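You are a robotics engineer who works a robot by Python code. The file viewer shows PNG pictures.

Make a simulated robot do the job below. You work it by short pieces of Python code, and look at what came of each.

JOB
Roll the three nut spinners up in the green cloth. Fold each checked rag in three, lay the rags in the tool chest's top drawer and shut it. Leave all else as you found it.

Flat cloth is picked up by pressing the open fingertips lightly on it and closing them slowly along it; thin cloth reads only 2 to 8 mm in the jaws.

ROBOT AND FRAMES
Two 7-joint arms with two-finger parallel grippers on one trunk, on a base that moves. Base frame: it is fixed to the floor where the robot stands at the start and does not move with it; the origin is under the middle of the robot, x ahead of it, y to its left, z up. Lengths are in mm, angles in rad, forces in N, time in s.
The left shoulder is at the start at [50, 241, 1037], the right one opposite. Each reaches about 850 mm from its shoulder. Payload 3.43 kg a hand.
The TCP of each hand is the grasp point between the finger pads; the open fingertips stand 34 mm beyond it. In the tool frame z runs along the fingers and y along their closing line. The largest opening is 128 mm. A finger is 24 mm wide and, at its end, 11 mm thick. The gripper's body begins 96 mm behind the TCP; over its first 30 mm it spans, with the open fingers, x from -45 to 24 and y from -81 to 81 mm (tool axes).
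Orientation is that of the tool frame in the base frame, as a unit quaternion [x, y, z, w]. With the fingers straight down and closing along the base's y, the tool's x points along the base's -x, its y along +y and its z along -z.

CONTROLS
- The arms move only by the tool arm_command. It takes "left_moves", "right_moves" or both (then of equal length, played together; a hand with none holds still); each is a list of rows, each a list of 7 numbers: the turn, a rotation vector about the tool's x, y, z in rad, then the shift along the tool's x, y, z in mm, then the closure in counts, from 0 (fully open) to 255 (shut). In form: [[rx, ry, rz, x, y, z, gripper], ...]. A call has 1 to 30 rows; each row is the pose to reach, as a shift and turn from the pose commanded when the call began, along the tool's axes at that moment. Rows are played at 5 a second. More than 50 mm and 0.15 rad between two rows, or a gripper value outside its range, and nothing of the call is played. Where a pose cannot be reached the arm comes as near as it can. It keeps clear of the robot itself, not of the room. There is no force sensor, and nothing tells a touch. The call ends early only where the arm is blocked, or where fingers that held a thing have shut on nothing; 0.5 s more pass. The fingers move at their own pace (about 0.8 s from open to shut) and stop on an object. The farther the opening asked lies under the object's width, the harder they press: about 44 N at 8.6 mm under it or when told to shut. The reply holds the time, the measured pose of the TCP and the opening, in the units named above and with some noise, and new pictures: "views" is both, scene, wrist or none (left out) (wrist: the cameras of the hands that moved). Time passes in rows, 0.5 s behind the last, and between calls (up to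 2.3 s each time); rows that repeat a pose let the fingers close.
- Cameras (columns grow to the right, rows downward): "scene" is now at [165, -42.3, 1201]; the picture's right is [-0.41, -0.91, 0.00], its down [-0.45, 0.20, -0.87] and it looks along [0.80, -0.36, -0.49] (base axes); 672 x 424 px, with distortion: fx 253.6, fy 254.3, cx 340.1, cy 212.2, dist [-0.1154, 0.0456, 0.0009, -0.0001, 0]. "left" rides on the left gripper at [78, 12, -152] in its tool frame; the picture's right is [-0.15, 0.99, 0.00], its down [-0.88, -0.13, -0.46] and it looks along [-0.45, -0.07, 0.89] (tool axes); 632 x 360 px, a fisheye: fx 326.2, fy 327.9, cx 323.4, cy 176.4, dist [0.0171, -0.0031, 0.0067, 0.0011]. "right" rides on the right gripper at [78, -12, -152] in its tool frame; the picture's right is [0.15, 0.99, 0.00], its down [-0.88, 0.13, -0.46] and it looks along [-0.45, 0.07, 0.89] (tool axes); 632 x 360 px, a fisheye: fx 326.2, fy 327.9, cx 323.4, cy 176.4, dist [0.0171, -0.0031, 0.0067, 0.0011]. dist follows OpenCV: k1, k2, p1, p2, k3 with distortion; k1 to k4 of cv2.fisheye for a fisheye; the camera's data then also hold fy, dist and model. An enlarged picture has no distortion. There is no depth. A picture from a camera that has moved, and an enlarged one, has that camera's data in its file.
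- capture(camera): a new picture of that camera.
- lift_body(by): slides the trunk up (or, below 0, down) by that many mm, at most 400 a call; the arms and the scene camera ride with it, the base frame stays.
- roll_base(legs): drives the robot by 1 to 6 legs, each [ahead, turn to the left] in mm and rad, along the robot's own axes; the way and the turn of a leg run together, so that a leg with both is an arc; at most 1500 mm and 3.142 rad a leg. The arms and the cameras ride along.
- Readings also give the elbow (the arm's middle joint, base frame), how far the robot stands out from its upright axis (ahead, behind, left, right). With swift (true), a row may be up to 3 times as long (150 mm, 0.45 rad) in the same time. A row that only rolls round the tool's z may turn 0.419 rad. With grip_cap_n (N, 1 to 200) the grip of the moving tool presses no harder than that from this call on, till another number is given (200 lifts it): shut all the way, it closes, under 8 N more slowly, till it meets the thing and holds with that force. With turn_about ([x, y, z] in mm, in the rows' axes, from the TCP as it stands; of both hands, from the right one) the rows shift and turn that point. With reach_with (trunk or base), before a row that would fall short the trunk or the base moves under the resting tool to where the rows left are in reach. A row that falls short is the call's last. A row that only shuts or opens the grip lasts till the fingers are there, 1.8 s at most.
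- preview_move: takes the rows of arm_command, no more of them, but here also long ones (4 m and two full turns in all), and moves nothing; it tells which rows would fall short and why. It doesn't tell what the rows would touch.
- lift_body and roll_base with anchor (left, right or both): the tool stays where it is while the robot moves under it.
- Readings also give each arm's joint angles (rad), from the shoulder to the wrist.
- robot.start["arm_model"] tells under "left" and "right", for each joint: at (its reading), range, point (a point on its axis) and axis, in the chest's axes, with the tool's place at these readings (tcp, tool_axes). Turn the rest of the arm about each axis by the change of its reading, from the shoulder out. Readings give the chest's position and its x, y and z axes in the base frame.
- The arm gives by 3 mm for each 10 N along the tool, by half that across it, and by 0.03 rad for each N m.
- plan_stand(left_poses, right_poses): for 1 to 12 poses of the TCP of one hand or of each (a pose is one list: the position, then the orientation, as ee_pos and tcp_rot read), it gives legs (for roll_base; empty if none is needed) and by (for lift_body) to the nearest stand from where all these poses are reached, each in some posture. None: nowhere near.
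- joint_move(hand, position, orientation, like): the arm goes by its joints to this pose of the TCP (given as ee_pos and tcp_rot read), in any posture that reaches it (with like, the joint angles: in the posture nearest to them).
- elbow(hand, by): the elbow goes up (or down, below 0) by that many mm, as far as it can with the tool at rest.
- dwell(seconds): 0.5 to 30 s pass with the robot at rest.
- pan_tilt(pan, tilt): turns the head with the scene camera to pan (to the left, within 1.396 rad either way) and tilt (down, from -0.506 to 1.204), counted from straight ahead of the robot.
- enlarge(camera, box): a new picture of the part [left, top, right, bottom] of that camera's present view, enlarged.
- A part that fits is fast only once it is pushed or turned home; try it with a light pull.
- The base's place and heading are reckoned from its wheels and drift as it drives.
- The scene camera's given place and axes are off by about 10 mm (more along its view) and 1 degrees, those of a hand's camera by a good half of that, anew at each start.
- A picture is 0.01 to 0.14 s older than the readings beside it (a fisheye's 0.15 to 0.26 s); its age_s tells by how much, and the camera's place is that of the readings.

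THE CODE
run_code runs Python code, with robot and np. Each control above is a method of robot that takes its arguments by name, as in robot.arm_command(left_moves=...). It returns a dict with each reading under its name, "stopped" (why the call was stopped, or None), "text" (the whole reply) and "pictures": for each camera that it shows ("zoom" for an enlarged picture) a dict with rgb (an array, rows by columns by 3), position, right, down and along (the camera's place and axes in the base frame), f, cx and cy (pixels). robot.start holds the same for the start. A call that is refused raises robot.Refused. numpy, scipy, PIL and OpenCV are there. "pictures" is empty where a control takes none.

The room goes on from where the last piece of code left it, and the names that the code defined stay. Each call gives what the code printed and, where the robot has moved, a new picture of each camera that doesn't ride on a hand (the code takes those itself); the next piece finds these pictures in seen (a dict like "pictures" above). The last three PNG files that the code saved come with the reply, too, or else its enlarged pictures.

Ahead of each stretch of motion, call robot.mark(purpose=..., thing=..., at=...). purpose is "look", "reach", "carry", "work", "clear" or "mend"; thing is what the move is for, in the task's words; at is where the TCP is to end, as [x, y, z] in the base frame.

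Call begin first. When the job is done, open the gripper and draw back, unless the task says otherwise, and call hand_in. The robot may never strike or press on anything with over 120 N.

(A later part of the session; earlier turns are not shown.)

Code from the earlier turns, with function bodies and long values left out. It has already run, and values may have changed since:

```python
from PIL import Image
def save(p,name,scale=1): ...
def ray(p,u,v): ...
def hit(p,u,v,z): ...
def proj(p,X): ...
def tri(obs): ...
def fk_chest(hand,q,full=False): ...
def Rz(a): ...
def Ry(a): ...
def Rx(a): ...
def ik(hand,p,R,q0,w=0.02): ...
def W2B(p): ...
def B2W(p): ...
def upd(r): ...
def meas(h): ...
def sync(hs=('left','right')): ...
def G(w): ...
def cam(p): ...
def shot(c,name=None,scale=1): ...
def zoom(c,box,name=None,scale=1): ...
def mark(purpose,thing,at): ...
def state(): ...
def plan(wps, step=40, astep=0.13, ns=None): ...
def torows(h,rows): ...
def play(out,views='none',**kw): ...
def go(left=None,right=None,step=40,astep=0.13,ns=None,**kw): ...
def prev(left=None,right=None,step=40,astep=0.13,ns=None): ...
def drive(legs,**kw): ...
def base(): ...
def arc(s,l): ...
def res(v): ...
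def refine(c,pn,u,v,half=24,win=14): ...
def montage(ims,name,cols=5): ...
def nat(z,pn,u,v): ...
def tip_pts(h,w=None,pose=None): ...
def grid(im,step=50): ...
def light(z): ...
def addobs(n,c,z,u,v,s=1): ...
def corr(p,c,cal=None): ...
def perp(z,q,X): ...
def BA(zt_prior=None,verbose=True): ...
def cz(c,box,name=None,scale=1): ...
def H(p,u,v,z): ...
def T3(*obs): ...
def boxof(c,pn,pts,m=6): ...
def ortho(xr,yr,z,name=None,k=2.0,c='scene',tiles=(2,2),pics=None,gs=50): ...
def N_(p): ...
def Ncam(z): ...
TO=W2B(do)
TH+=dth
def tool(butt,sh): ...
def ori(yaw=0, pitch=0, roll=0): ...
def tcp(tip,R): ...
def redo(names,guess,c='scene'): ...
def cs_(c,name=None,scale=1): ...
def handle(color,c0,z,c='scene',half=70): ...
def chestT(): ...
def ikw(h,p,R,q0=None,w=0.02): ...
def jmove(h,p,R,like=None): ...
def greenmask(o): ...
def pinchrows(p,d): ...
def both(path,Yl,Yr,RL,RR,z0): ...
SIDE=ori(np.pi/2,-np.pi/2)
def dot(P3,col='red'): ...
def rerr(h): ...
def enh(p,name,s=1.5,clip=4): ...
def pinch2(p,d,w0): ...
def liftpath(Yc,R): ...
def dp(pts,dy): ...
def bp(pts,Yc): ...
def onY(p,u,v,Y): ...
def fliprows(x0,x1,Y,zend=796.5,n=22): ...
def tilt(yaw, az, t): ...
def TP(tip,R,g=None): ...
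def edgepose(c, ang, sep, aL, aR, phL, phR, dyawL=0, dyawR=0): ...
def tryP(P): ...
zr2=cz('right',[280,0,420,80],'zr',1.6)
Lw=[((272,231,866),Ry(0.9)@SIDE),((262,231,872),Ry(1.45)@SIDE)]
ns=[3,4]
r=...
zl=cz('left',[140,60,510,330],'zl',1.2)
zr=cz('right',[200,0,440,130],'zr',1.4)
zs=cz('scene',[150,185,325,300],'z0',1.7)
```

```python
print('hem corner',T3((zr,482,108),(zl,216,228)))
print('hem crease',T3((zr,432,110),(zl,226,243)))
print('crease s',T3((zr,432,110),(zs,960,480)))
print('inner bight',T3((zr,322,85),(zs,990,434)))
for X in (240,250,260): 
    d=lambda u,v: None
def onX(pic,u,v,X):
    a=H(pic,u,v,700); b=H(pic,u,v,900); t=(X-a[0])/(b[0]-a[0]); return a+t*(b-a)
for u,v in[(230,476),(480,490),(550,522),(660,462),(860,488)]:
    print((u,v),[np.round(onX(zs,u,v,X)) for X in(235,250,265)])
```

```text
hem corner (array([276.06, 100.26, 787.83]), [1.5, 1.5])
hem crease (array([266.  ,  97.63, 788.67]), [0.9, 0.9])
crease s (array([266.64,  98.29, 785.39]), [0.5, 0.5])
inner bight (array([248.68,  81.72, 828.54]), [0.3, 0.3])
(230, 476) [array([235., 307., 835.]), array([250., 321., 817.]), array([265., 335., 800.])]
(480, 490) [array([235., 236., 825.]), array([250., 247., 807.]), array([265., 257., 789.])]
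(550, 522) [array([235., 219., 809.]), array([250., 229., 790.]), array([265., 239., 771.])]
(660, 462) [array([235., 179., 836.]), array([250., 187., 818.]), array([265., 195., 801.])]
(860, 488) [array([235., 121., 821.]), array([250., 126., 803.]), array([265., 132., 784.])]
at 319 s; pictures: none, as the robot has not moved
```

```python
Lw=[((276,231,862),Ry(1.5)@SIDE),((302,231,846),Ry(1.45)@SIDE)]
ns=[2,3]
r=prev(left=Lw,ns=ns)
if 'every row' in r['text']:
    mark('work','green cloth roll',Lw[-1][0])
    r=go(left=Lw,ns=ns)
    state()
zl=cz('left',[140,60,510,330],'zl',1.2)
zr=cz('right',[220,0,460,130],'zr',1.4)
zs=cz('scene',[150,185,325,300],'z0',1.7)
```

```text
5 rows: every row is in reach
NOTE ["left joints allow a turn about the tool's z of: [2.618, -3.84]"]
left [302.1  230.76 845.4 ] cmd-d [ 0.1  -0.24 -0.6 ] rot err 0.005 w 44.8 q [1.215, 0.888, -1.621, 0.993, 0.031, 1.463, -0.515] elb [ 24. 479. 962.]
right [290.09 -48.6  882.7 ] cmd-d [ 0.09  0.14 -0.16] rot err 0.005 w 24.3 q [1.721, 0.452, -1.557, 1.44, -1.306, 1.445, -0.583] elb [ 110. -350. 1079.]
robot [-221.75    7.77] hd -0.004 chest [-223.57    9.79 1036.2 ] t 320.8 stopped None
at 322 s; pictures: scene, zl.png, zr.png, z0.png
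```

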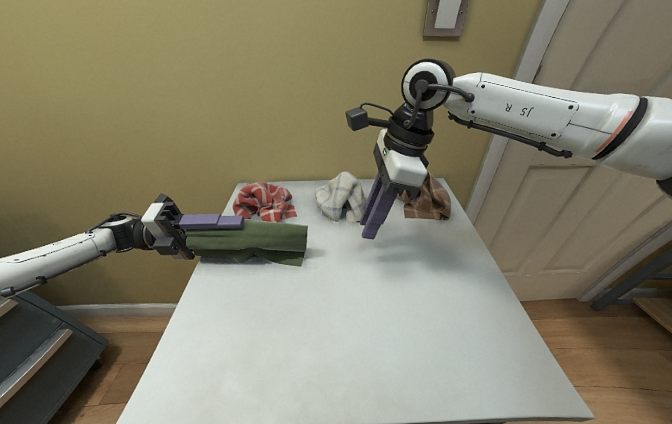

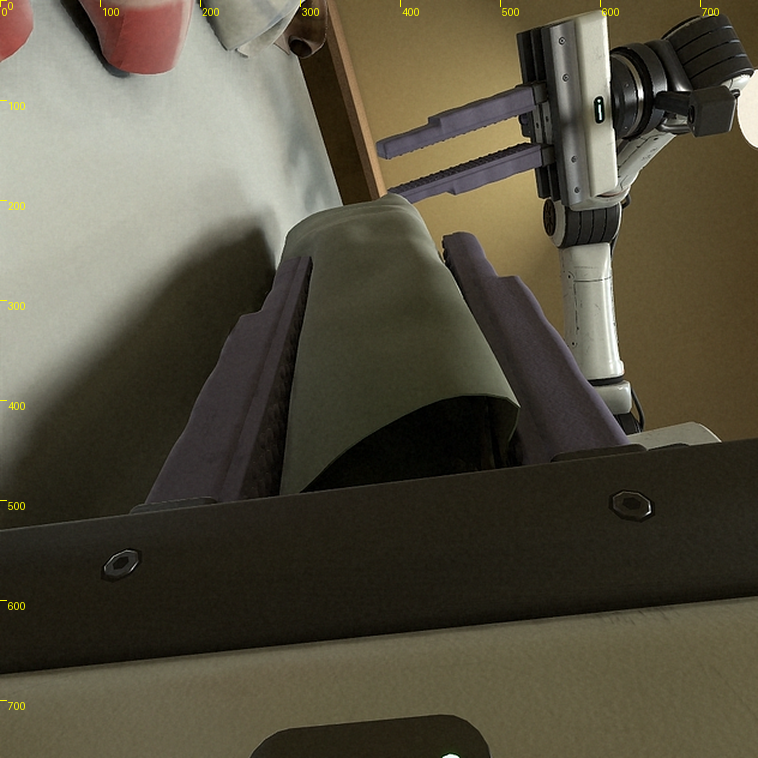

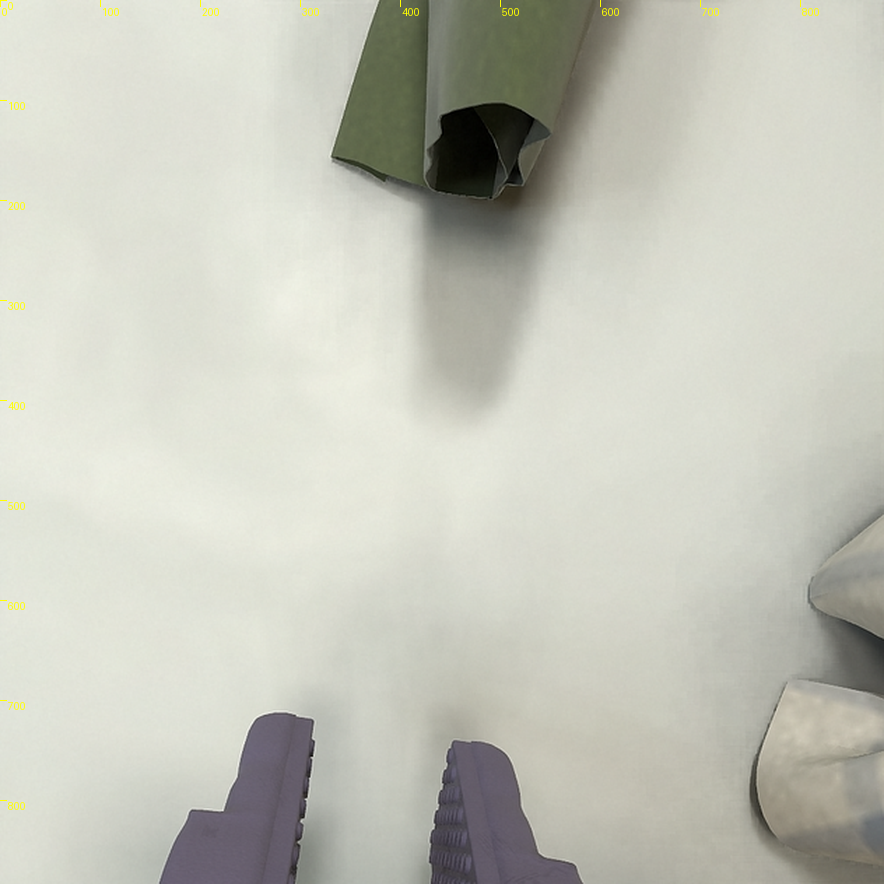

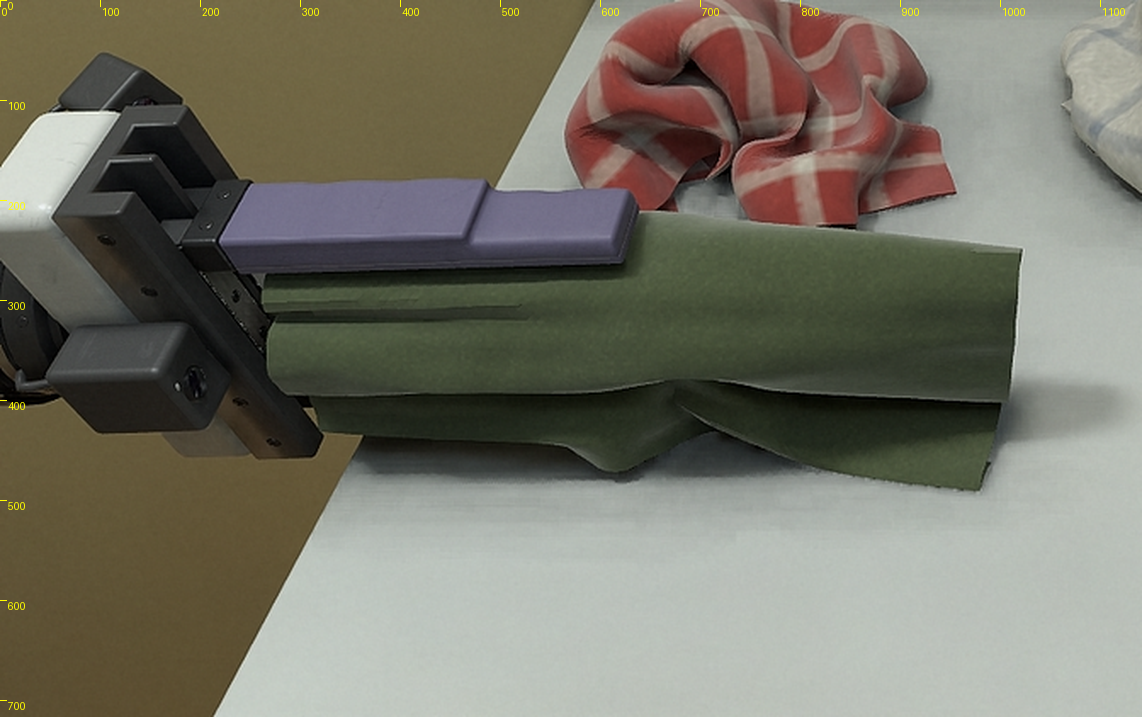

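```python
Lw=[((318,231,832),Ry(1.1)@SIDE),((328,231,821),Ry(0.65)@SIDE),((333,231,810),Ry(0.25)@SIDE),((335,231,801.5),SIDE)]
ns=[3,3,3,3]
r=prev(left=Lw,ns=ns)
if 'every row' in r['text']:
    mark('carry','green cloth roll',Lw[-1][0])
    r=go(left=Lw,ns=ns)
    state()
zl=cz('left',[140,60,510,330],'zl',1.2)
zr=cz('right',[260,0,500,130],'zr',1.4)
zs=cz('scene',[170,195,325,275],'z0',1.7)
```

```text
12 rows: every row is in reach
NOTE ["left joints allow a turn about the tool's z of: [1.047, -5.061]"]
left [335.21 231.41 800.8 ] cmd-d [ 0.21  0.41 -0.7 ] rot err 0.003 w 42.2 q [1.073, 0.609, -1.326, 0.499, -0.199, 1.691, -1.953] elb [ 62. 412. 914.]
right [290.08 -48.5  882.7 ] cmd-d [ 0.08  0.24 -0.16] rot err 0.005 w 24.3 q [1.721, 0.452, -1.557, 1.44, -1.306, 1.445, -0.583] elb [ 110. -350. 1079.]
robot [-221.75    7.77] hd -0.004 chest [-223.68    9.88 1036.2 ] t 325.7 stopped None
at 326 s; pictures: scene, zl.png, zr.png, z0.png
```

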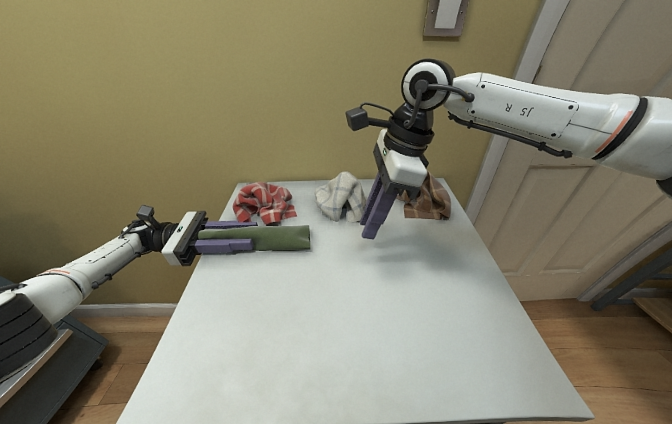

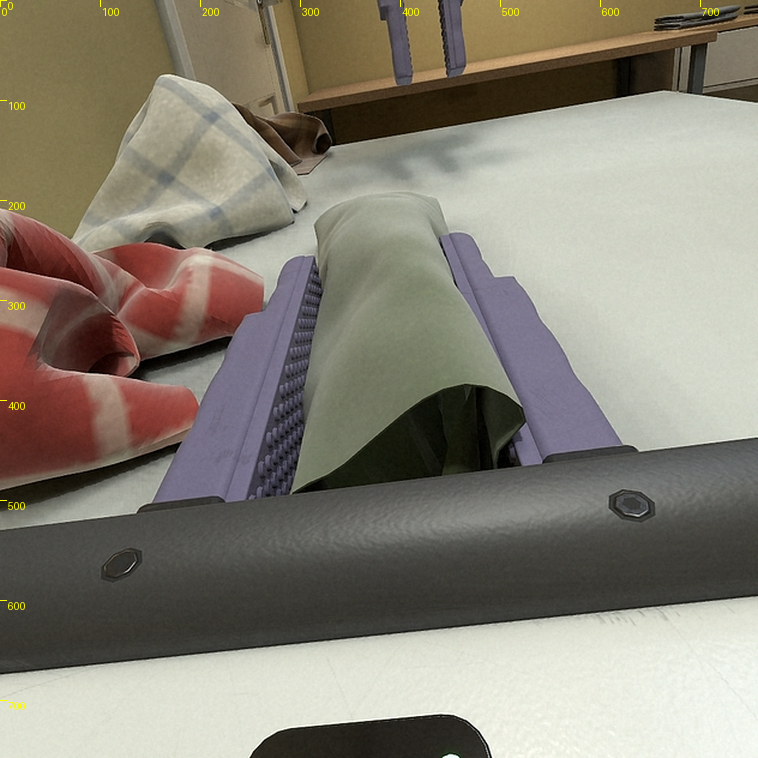

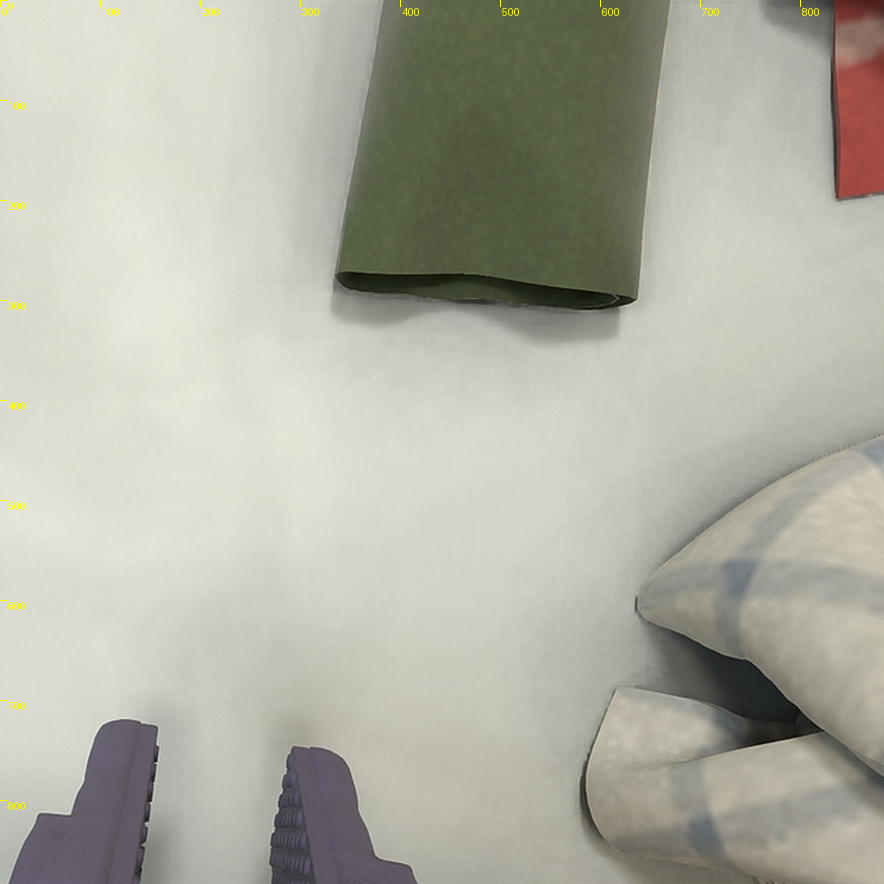

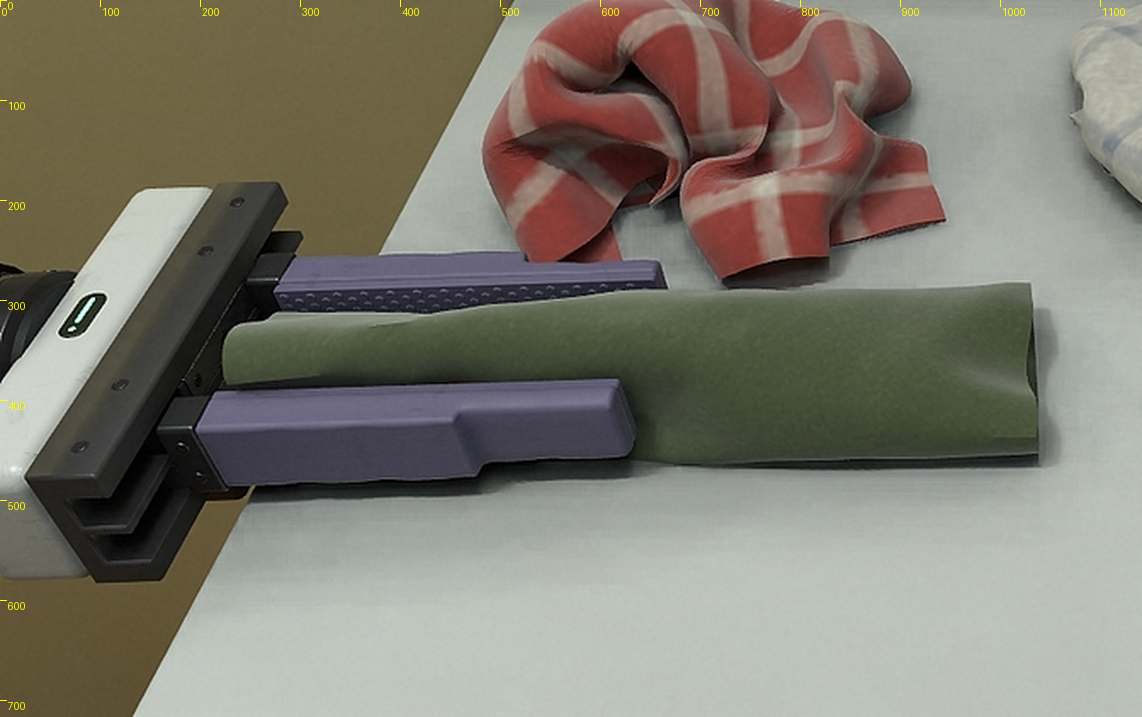

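```python
zs=cz('scene',[205,228,265,262],'z0',1.7)
zl=cz('left',[300,160,440,300],'zl',1.3)
```

```text
at 326 s; pictures: z0.png, zl.png
```

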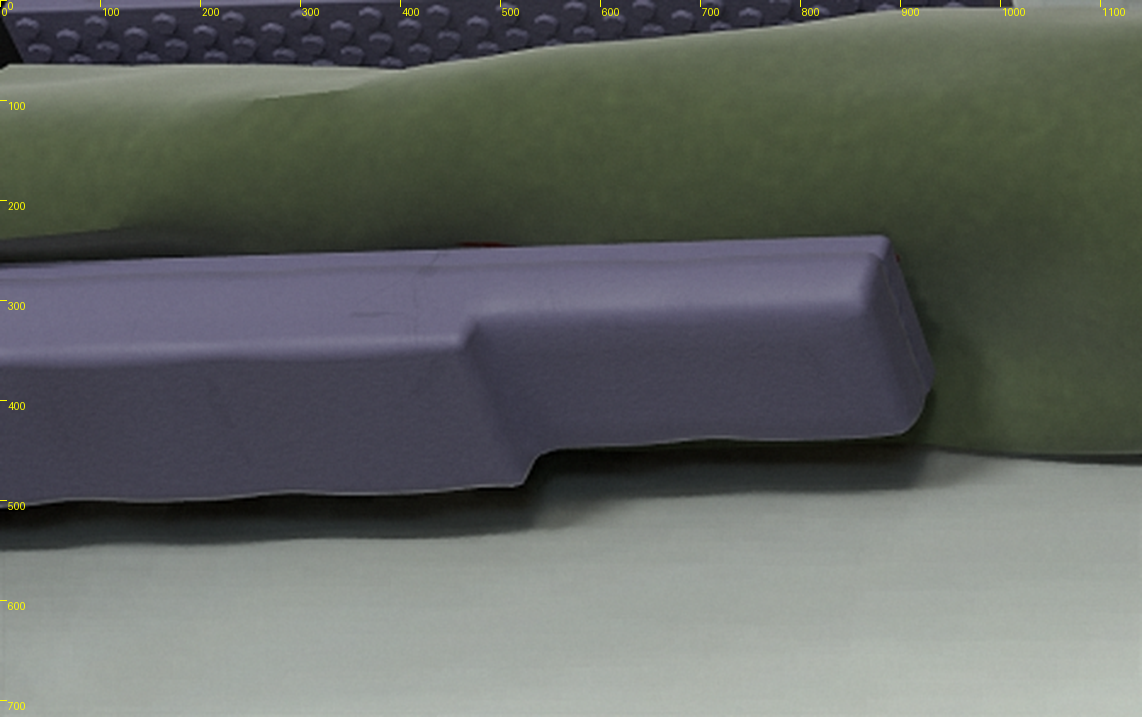

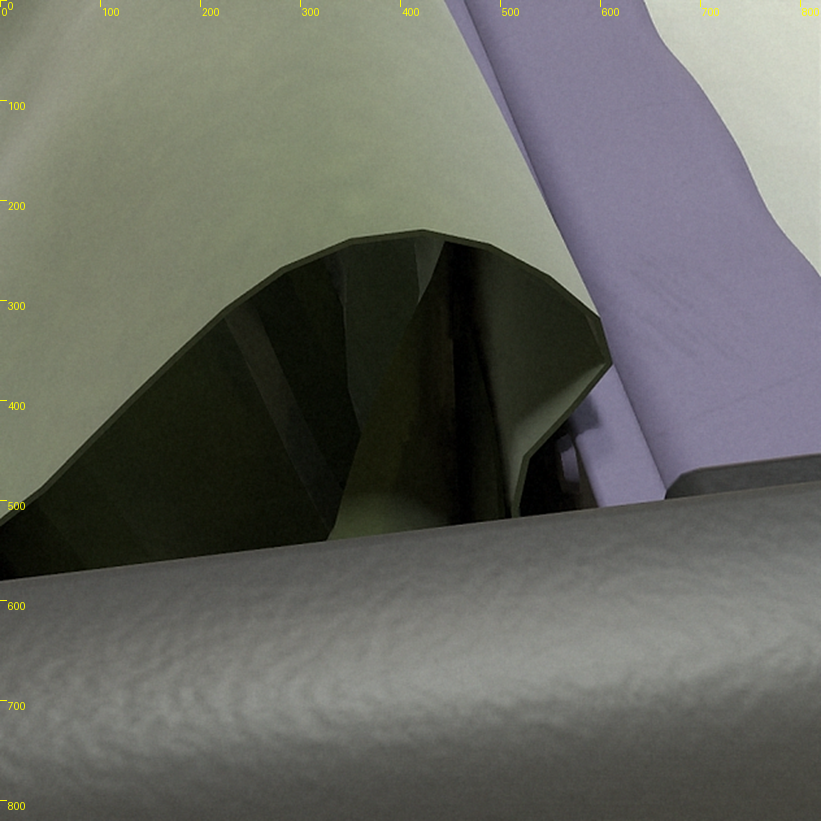

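```python
Lw=[((335,231,801.5),SIDE,G(52)),((333,231,801.5),SIDE,G(68)),((333,231,801.5),SIDE,G(68)),((332,245,832),SIDE,G(72)),((330,300,850),SIDE,G(72))]
ns=[1,1,1,2,2]
r=prev(left=Lw,ns=ns)
if 'every row' in r['text']:
    mark('clear','green cloth roll',Lw[-1][0])
    r=go(left=Lw,ns=ns)
    state()
```

```text
7 rows: every row is in reach
NOTE ["left joints allow a turn about the tool's z of: [1.047, -4.887]"]
left [330.45 299.99 850.  ] cmd-d [ 0.45 -0.01  0.  ] rot err 0.003 w 72.2 q [1.18, 0.656, -1.381, 0.346, -0.157, 1.885, -1.894] elb [ 66. 424. 941.]
right [290.09 -48.6  882.7 ] cmd-d [ 0.09  0.14 -0.16] rot err 0.005 w 24.3 q [1.721, 0.452, -1.557, 1.44, -1.306, 1.445, -0.583] elb [ 110. -350. 1079.]
robot [-221.75    7.77] hd -0.004 chest [-223.67    9.78 1035.9 ] t 328.8 stopped None
at 329 s; pictures: scene
```

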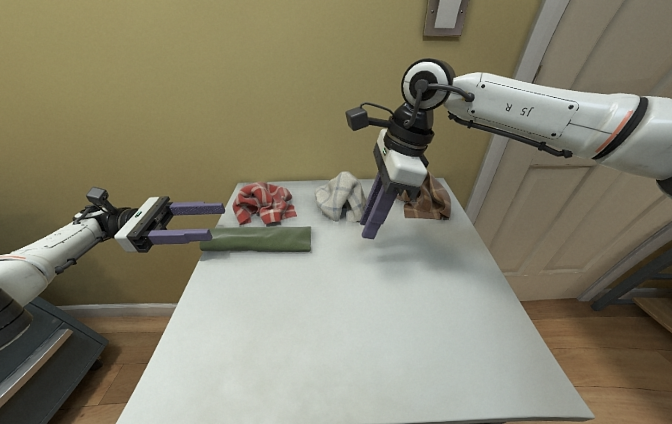

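```python
zl=cz('left',[200,100,450,300],'zl',1.3)
zr=cz('right',[280,0,480,130],'zr',1.4)
zs=cz('scene',[190,205,325,270],'z0',1.7)
```

```text
at 329 s; pictures: zl.png, zr.png, z0.png
```

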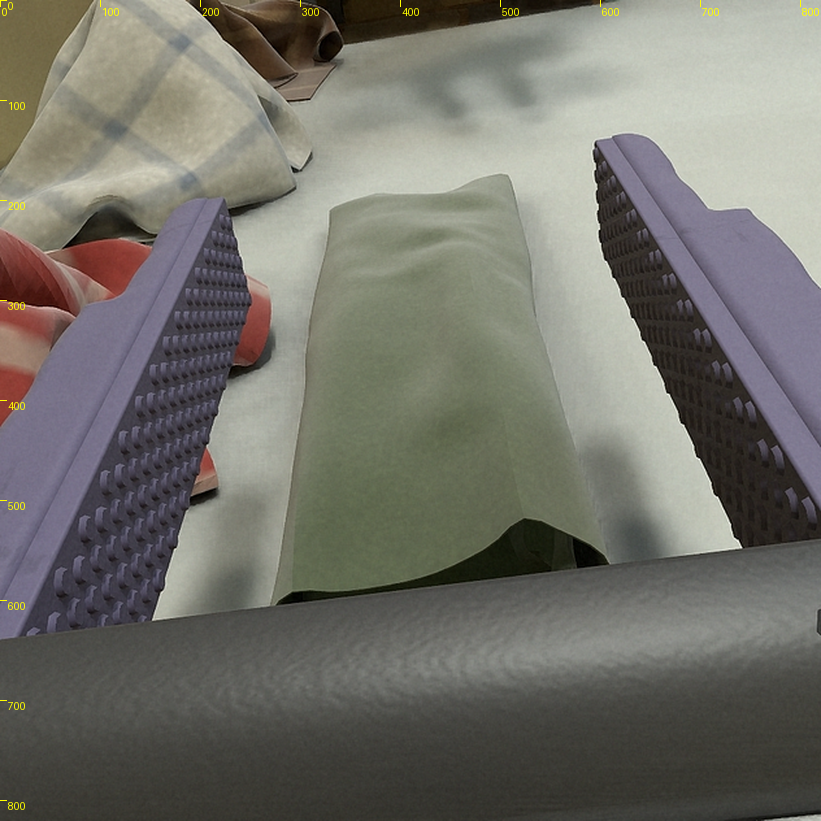

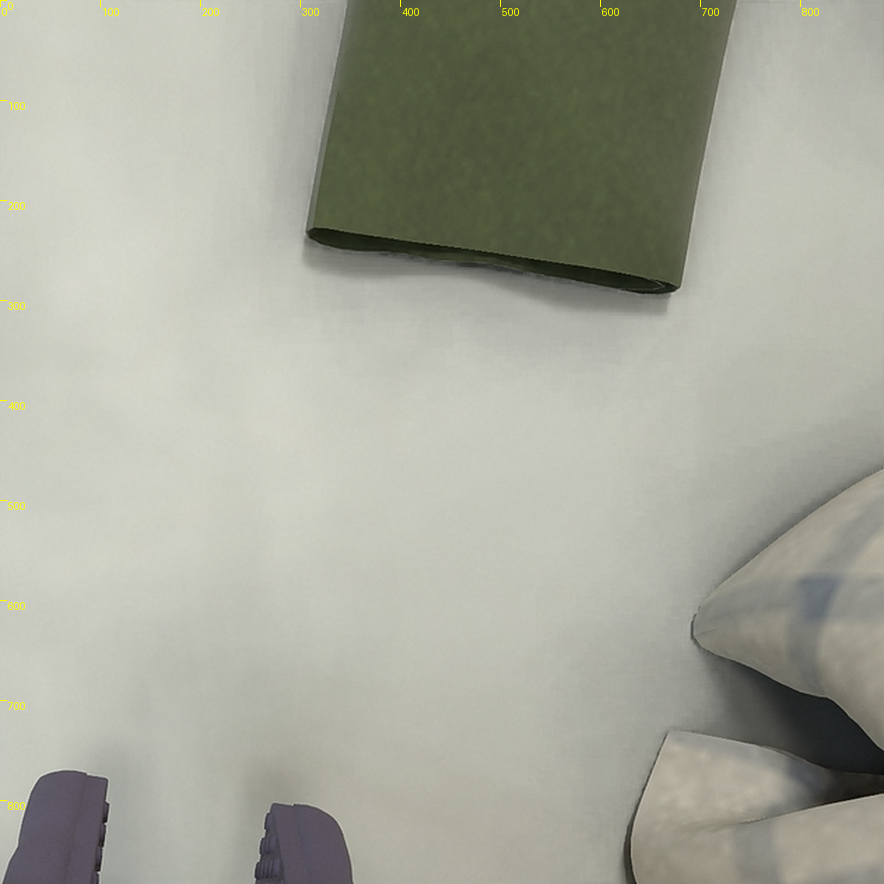

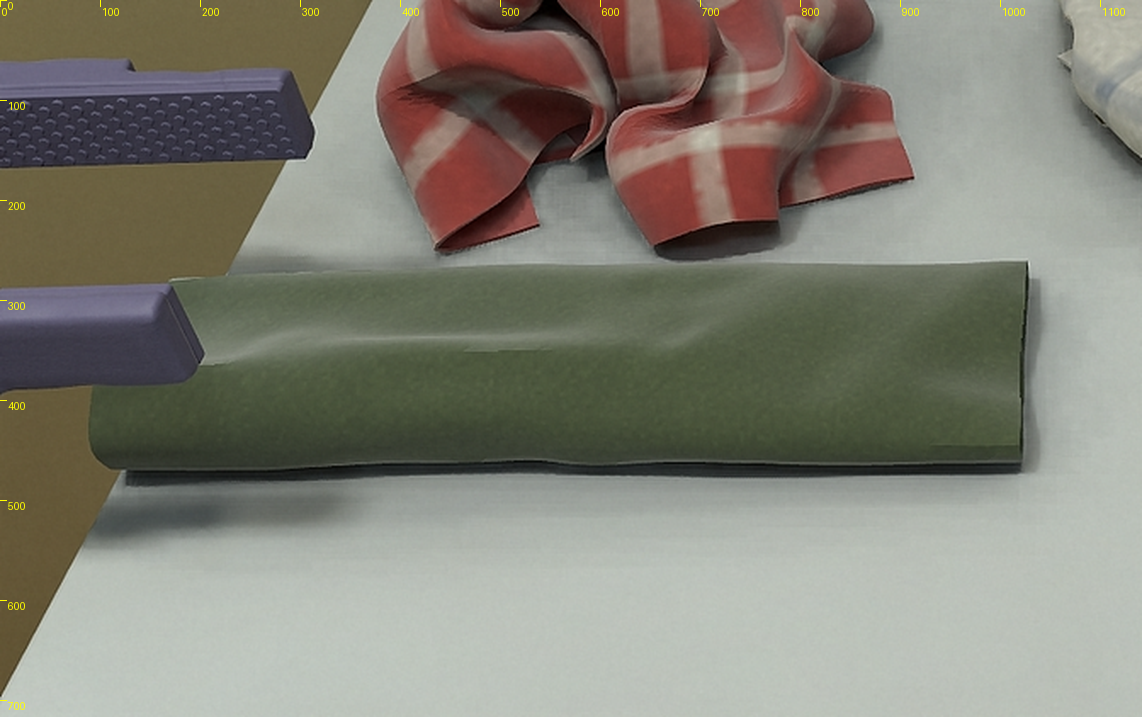

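```python
sR=cz('scene',[222,172,308,230],'sR',1.7)
sW=cz('scene',[302,165,382,228],'sW',1.7)
sB=cz('scene',[385,165,465,225],'sB',1.7)
```

```text
at 329 s; pictures: sR.png, sW.png, sB.png
```

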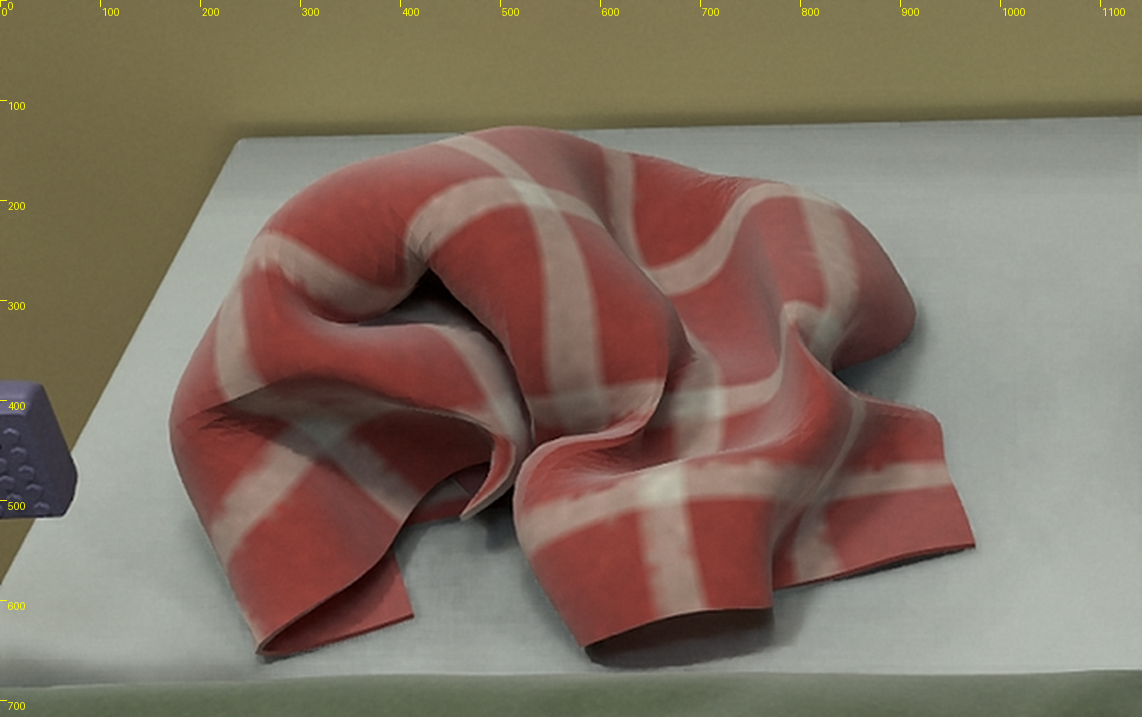

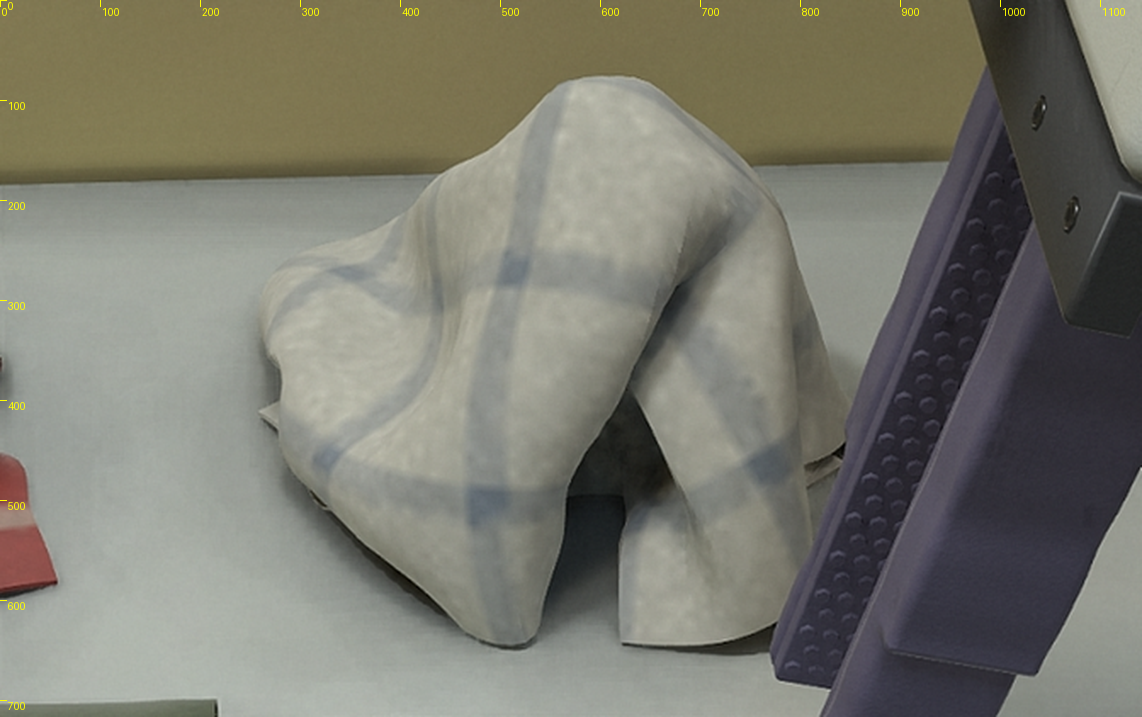

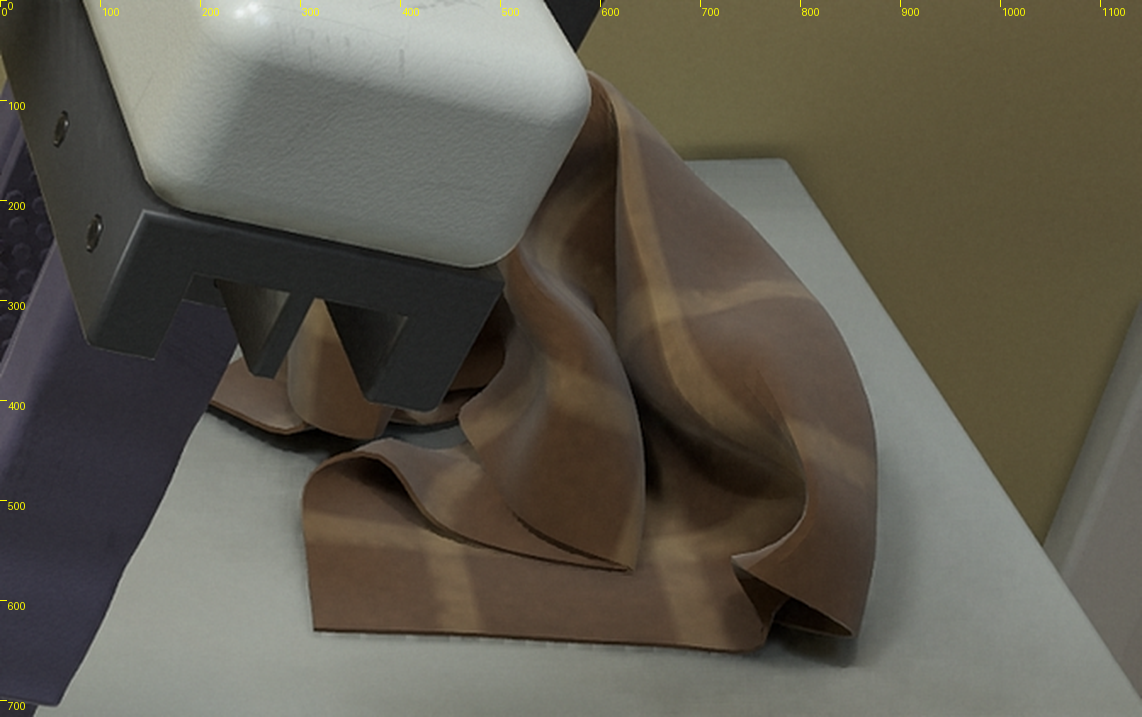

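```python
l=cs_('left','l0',2); r=cs_('right','r0',2)
```

```text
at 329 s; pictures: l0.png, r0.png
```

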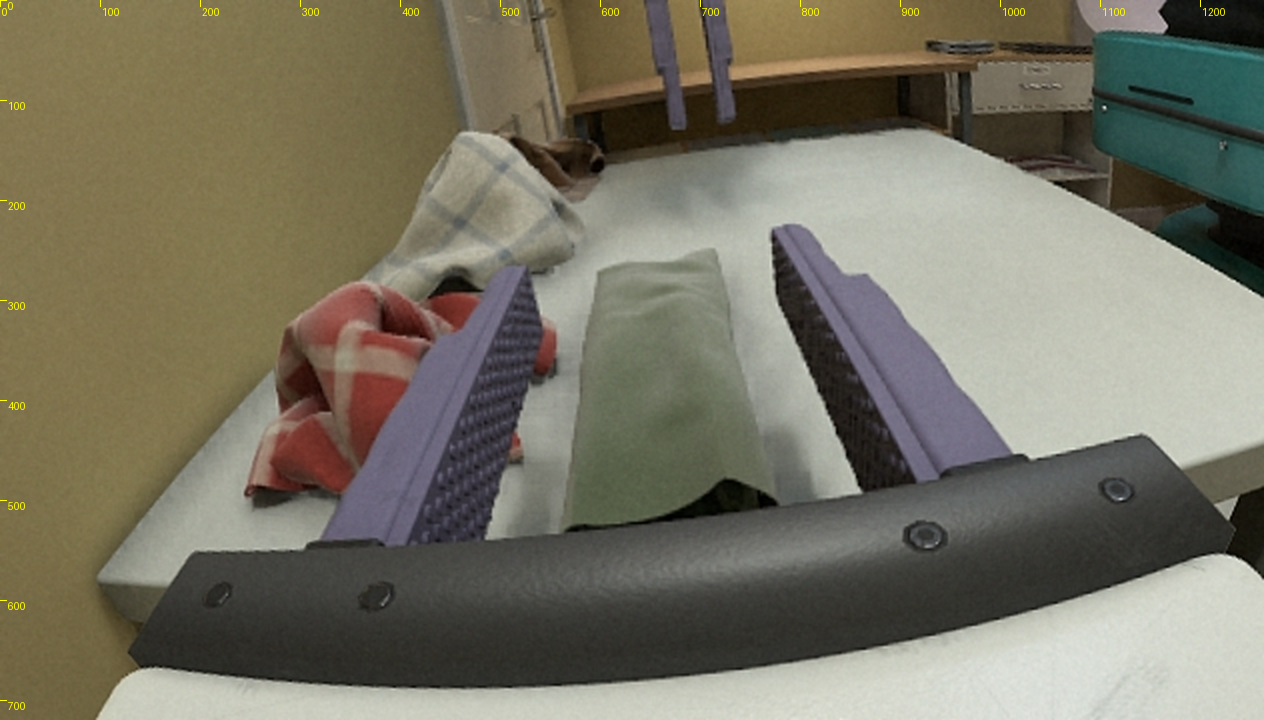

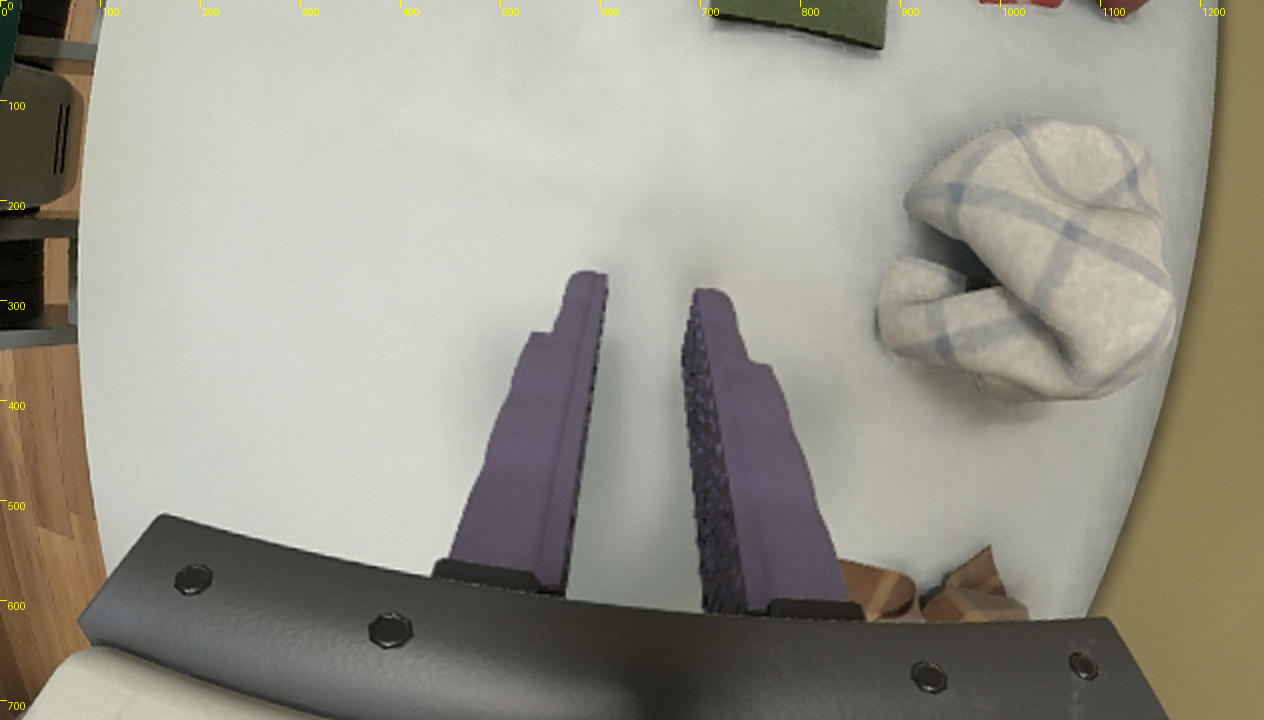

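```python
for p in [(630,-850,950),(730,-140,950),(630,-140,950),(730,-890,950),(900,70,0),(0,0,0)]:
    print(p,np.round(B2W(np.array(p,float))))
print(TH,TO)
```

```text
(630, -850, 950) [ 464. 1016.  950.]
(730, -140, 950) [-253. 1041.  950.]
(630, -140, 950) [-242.  942.  950.]
(730, -890, 950) [ 493. 1119.  950.]
(900, 70, 0) [-479. 1188.    0.]
(0, 0, 0) [-316.  301.    0.]
-1.6749999999999998 [-331.79 -282.94    0.  ]
at 329 s; pictures: none, as the robot has not moved
```

```python
RB=ori(-np.pi,-0.22)
Rw=[TP((350,-110,870),tilt(-2.35,0.8,0.22),G(24)),TP((405,-165,845),RB,G(24))]
r=prev(right=Rw+[TP((420,-165,783),RB)])
if 'every row' in r['text']:
    mark('reach','brown checked rag',Rw[-1][0])
    r=go(right=Rw)
    state()
```

```text
15 rows: every row is in reach
NOTE ["right joints allow a turn about the tool's z of: [2.269, -3.665]"]
left [330.47 299.79 849.8 ] cmd-d [ 0.47 -0.21 -0.2 ] rot err 0.002 w 72.2 q [1.18, 0.656, -1.381, 0.344, -0.155, 1.887, -1.894] elb [ 66. 424. 941.]
right [ 397.75 -164.73  878.4 ] cmd-d [0.17 0.27 0.22] rot err 0.006 w 24.3 q [1.803, 0.447, -1.742, 1.178, -1.492, 1.419, 0.721] elb [ 107. -348. 1099.]
robot [-221.75    7.77] hd -0.004 chest [-223.56    9.69 1036.2 ] t 331.7 stopped None
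at 332 s; pictures: scene
```

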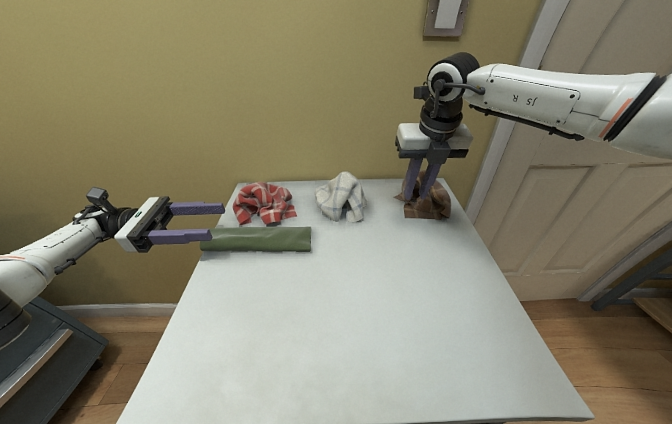

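```python
r=cs_('right','r0',2)
zr=cz('right',[240,0,560,260],'zr',1.6)
sB=cz('scene',[385,165,465,225],'sB',1.7)
```

```text
at 332 s; pictures: r0.png, zr.png, sB.png
```

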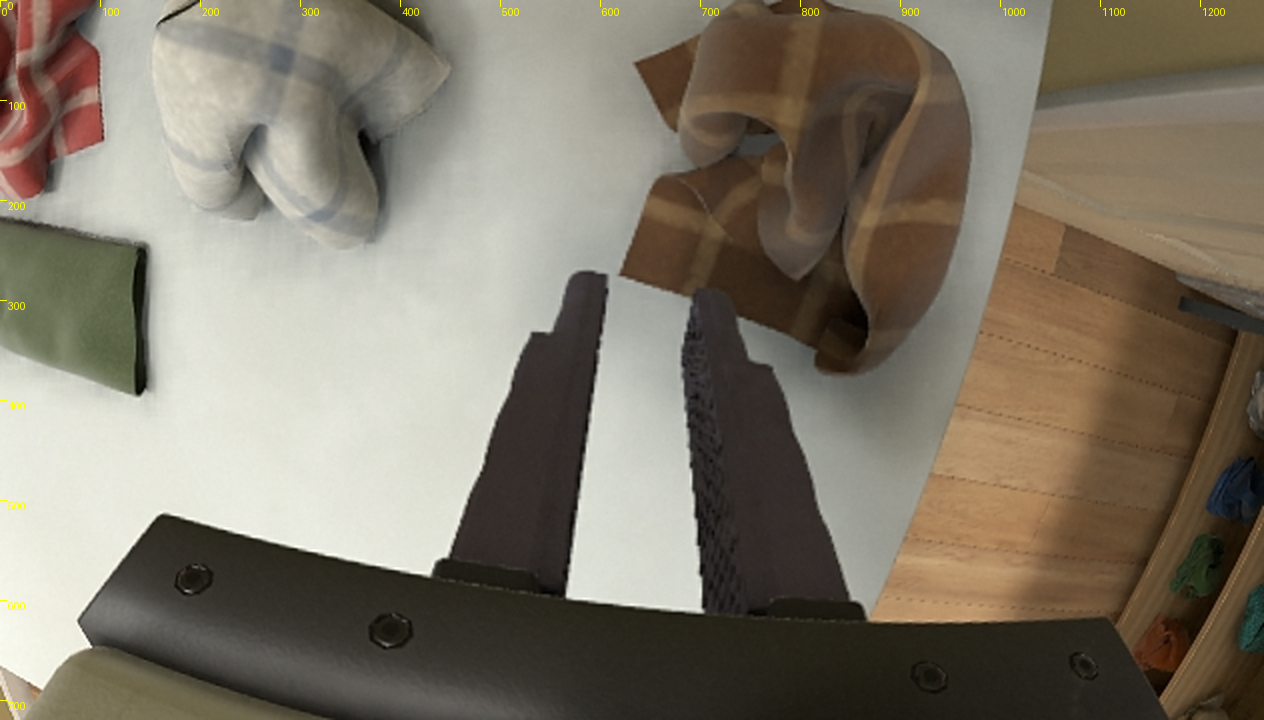

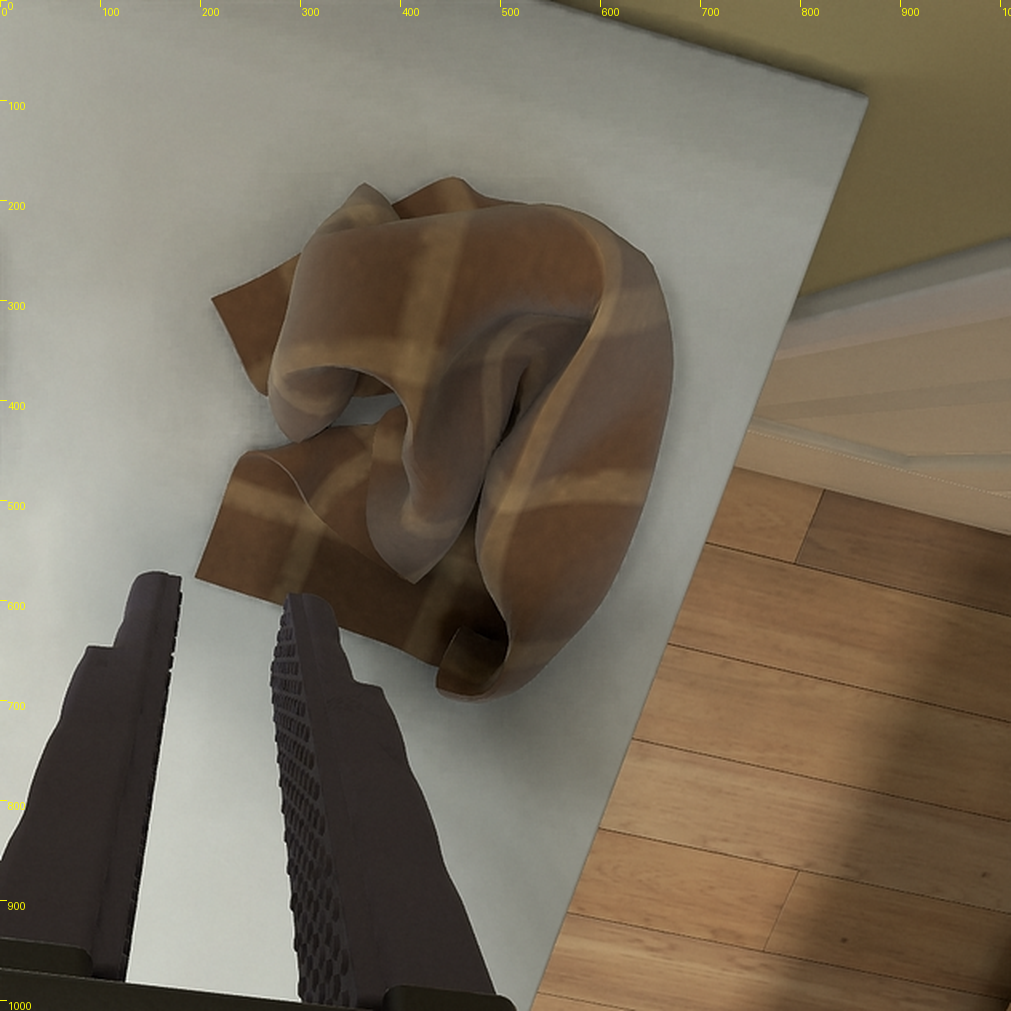

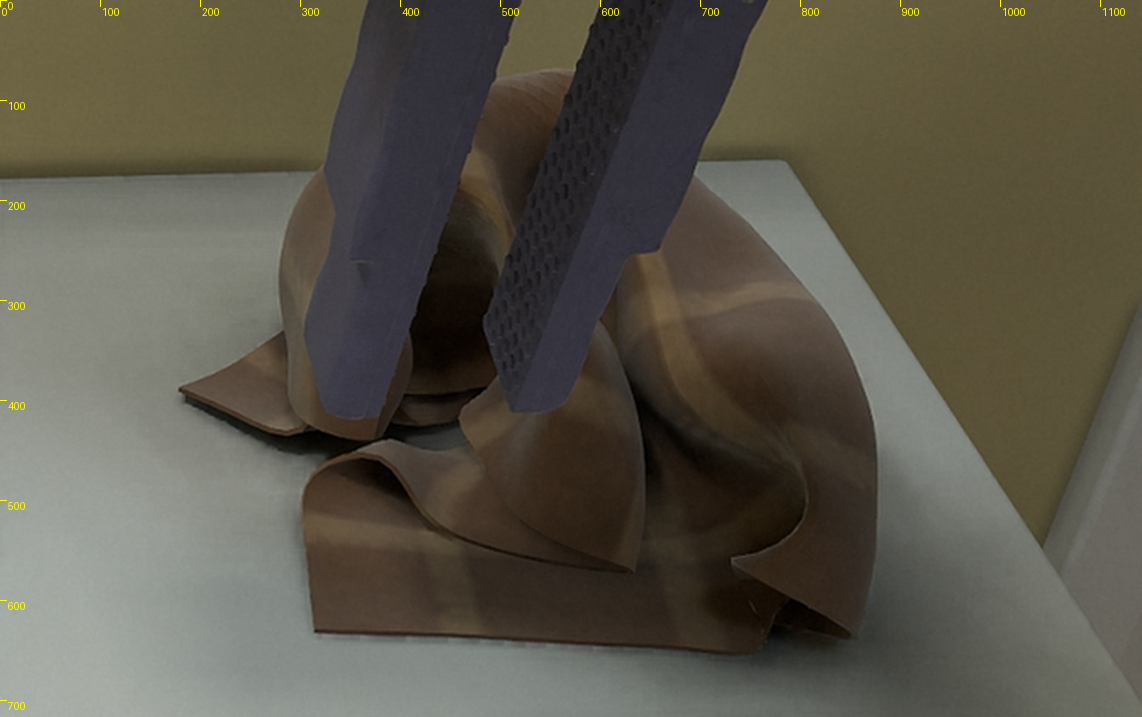

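```python
print('C',T3((zr,195,577),(sB,314,629)))
print('D',T3((zr,212,298),(sB,179,390)))
print('fold',T3((zr,415,582),(sB,633,571)))
print('hem2',np.round(H(zr,228,490,782),1),'hem1',np.round(H(zr,400,650,782),1))
print('curl',T3((zr,437,685),(sB,733,558)))
print('stripe',np.round(H(zr,292,603,782),1),np.round(H(zr,412,655,782),1))
```

```text
C (array([ 409.65, -153.03,  779.22]), [0.7, 0.7])
D (array([ 493.76, -143.4 ,  780.35]), [3.5, 3.5])
fold (array([ 419.49, -222.85,  785.07]), [0.6, 0.6])
hem2 [ 438.4 -159.9  782. ] hem1 [ 396.1 -224.2  782. ]
curl (array([ 392.92, -229.07,  809.97]), [0.5, 0.5])
stripe [ 406.2 -186.   782. ] [ 395.1 -228.5  782. ]
at 332 s; pictures: none, as the robot has not moved
```

```python
C=H(zr,195,577,781); print(C)
e2=np.array([0.98,-0.2,0]); e1=np.array([-0.2,-0.98,0])
RB=ori(-np.pi-0.2,-0.22)
tip=C+15*e2+13*e1; tip[2]=782
p=tcp(tip,RB)
Rw=[(p+[-3,0,14],RB,G(22)),(p,RB,G(22))]+pinch2(p,e1,22)
ns=[2,2]+[1]*5
r=prev(right=Rw,ns=ns)
if 'every row' in r['text']:
    mark('reach','brown checked rag',p)
    r=go(right=Rw,ns=ns)
    state()
    zr=cz('right',[240,20,480,260],'zr',1.3)
```

```text
[ 409.69 -153.65  781.  ]
9 rows: every row is in reach
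NOTE ["right joints allow a turn about the tool's z of: [2.094, -3.84]"]
left [330.04 300.05 850.  ] cmd-d [0.04 0.05 0.  ] rot err 0.003 w 72.2 q [1.178, 0.658, -1.379, 0.347, -0.155, 1.885, -1.894] elb [ 66. 424. 941.]
right [ 414.03 -175.19  817.  ] cmd-d [1.21 1.05 1.82] rot err 0.010 w 0.0 q [1.703, 0.41, -1.789, 1.105, -1.559, 1.33, 0.899] elb [ 116. -337. 1071.]
robot [-221.75    7.77] hd -0.004 chest [-223.88    9.86 1036.2 ] t 333.6 stopped None
at 334 s; pictures: scene, zr.png
```

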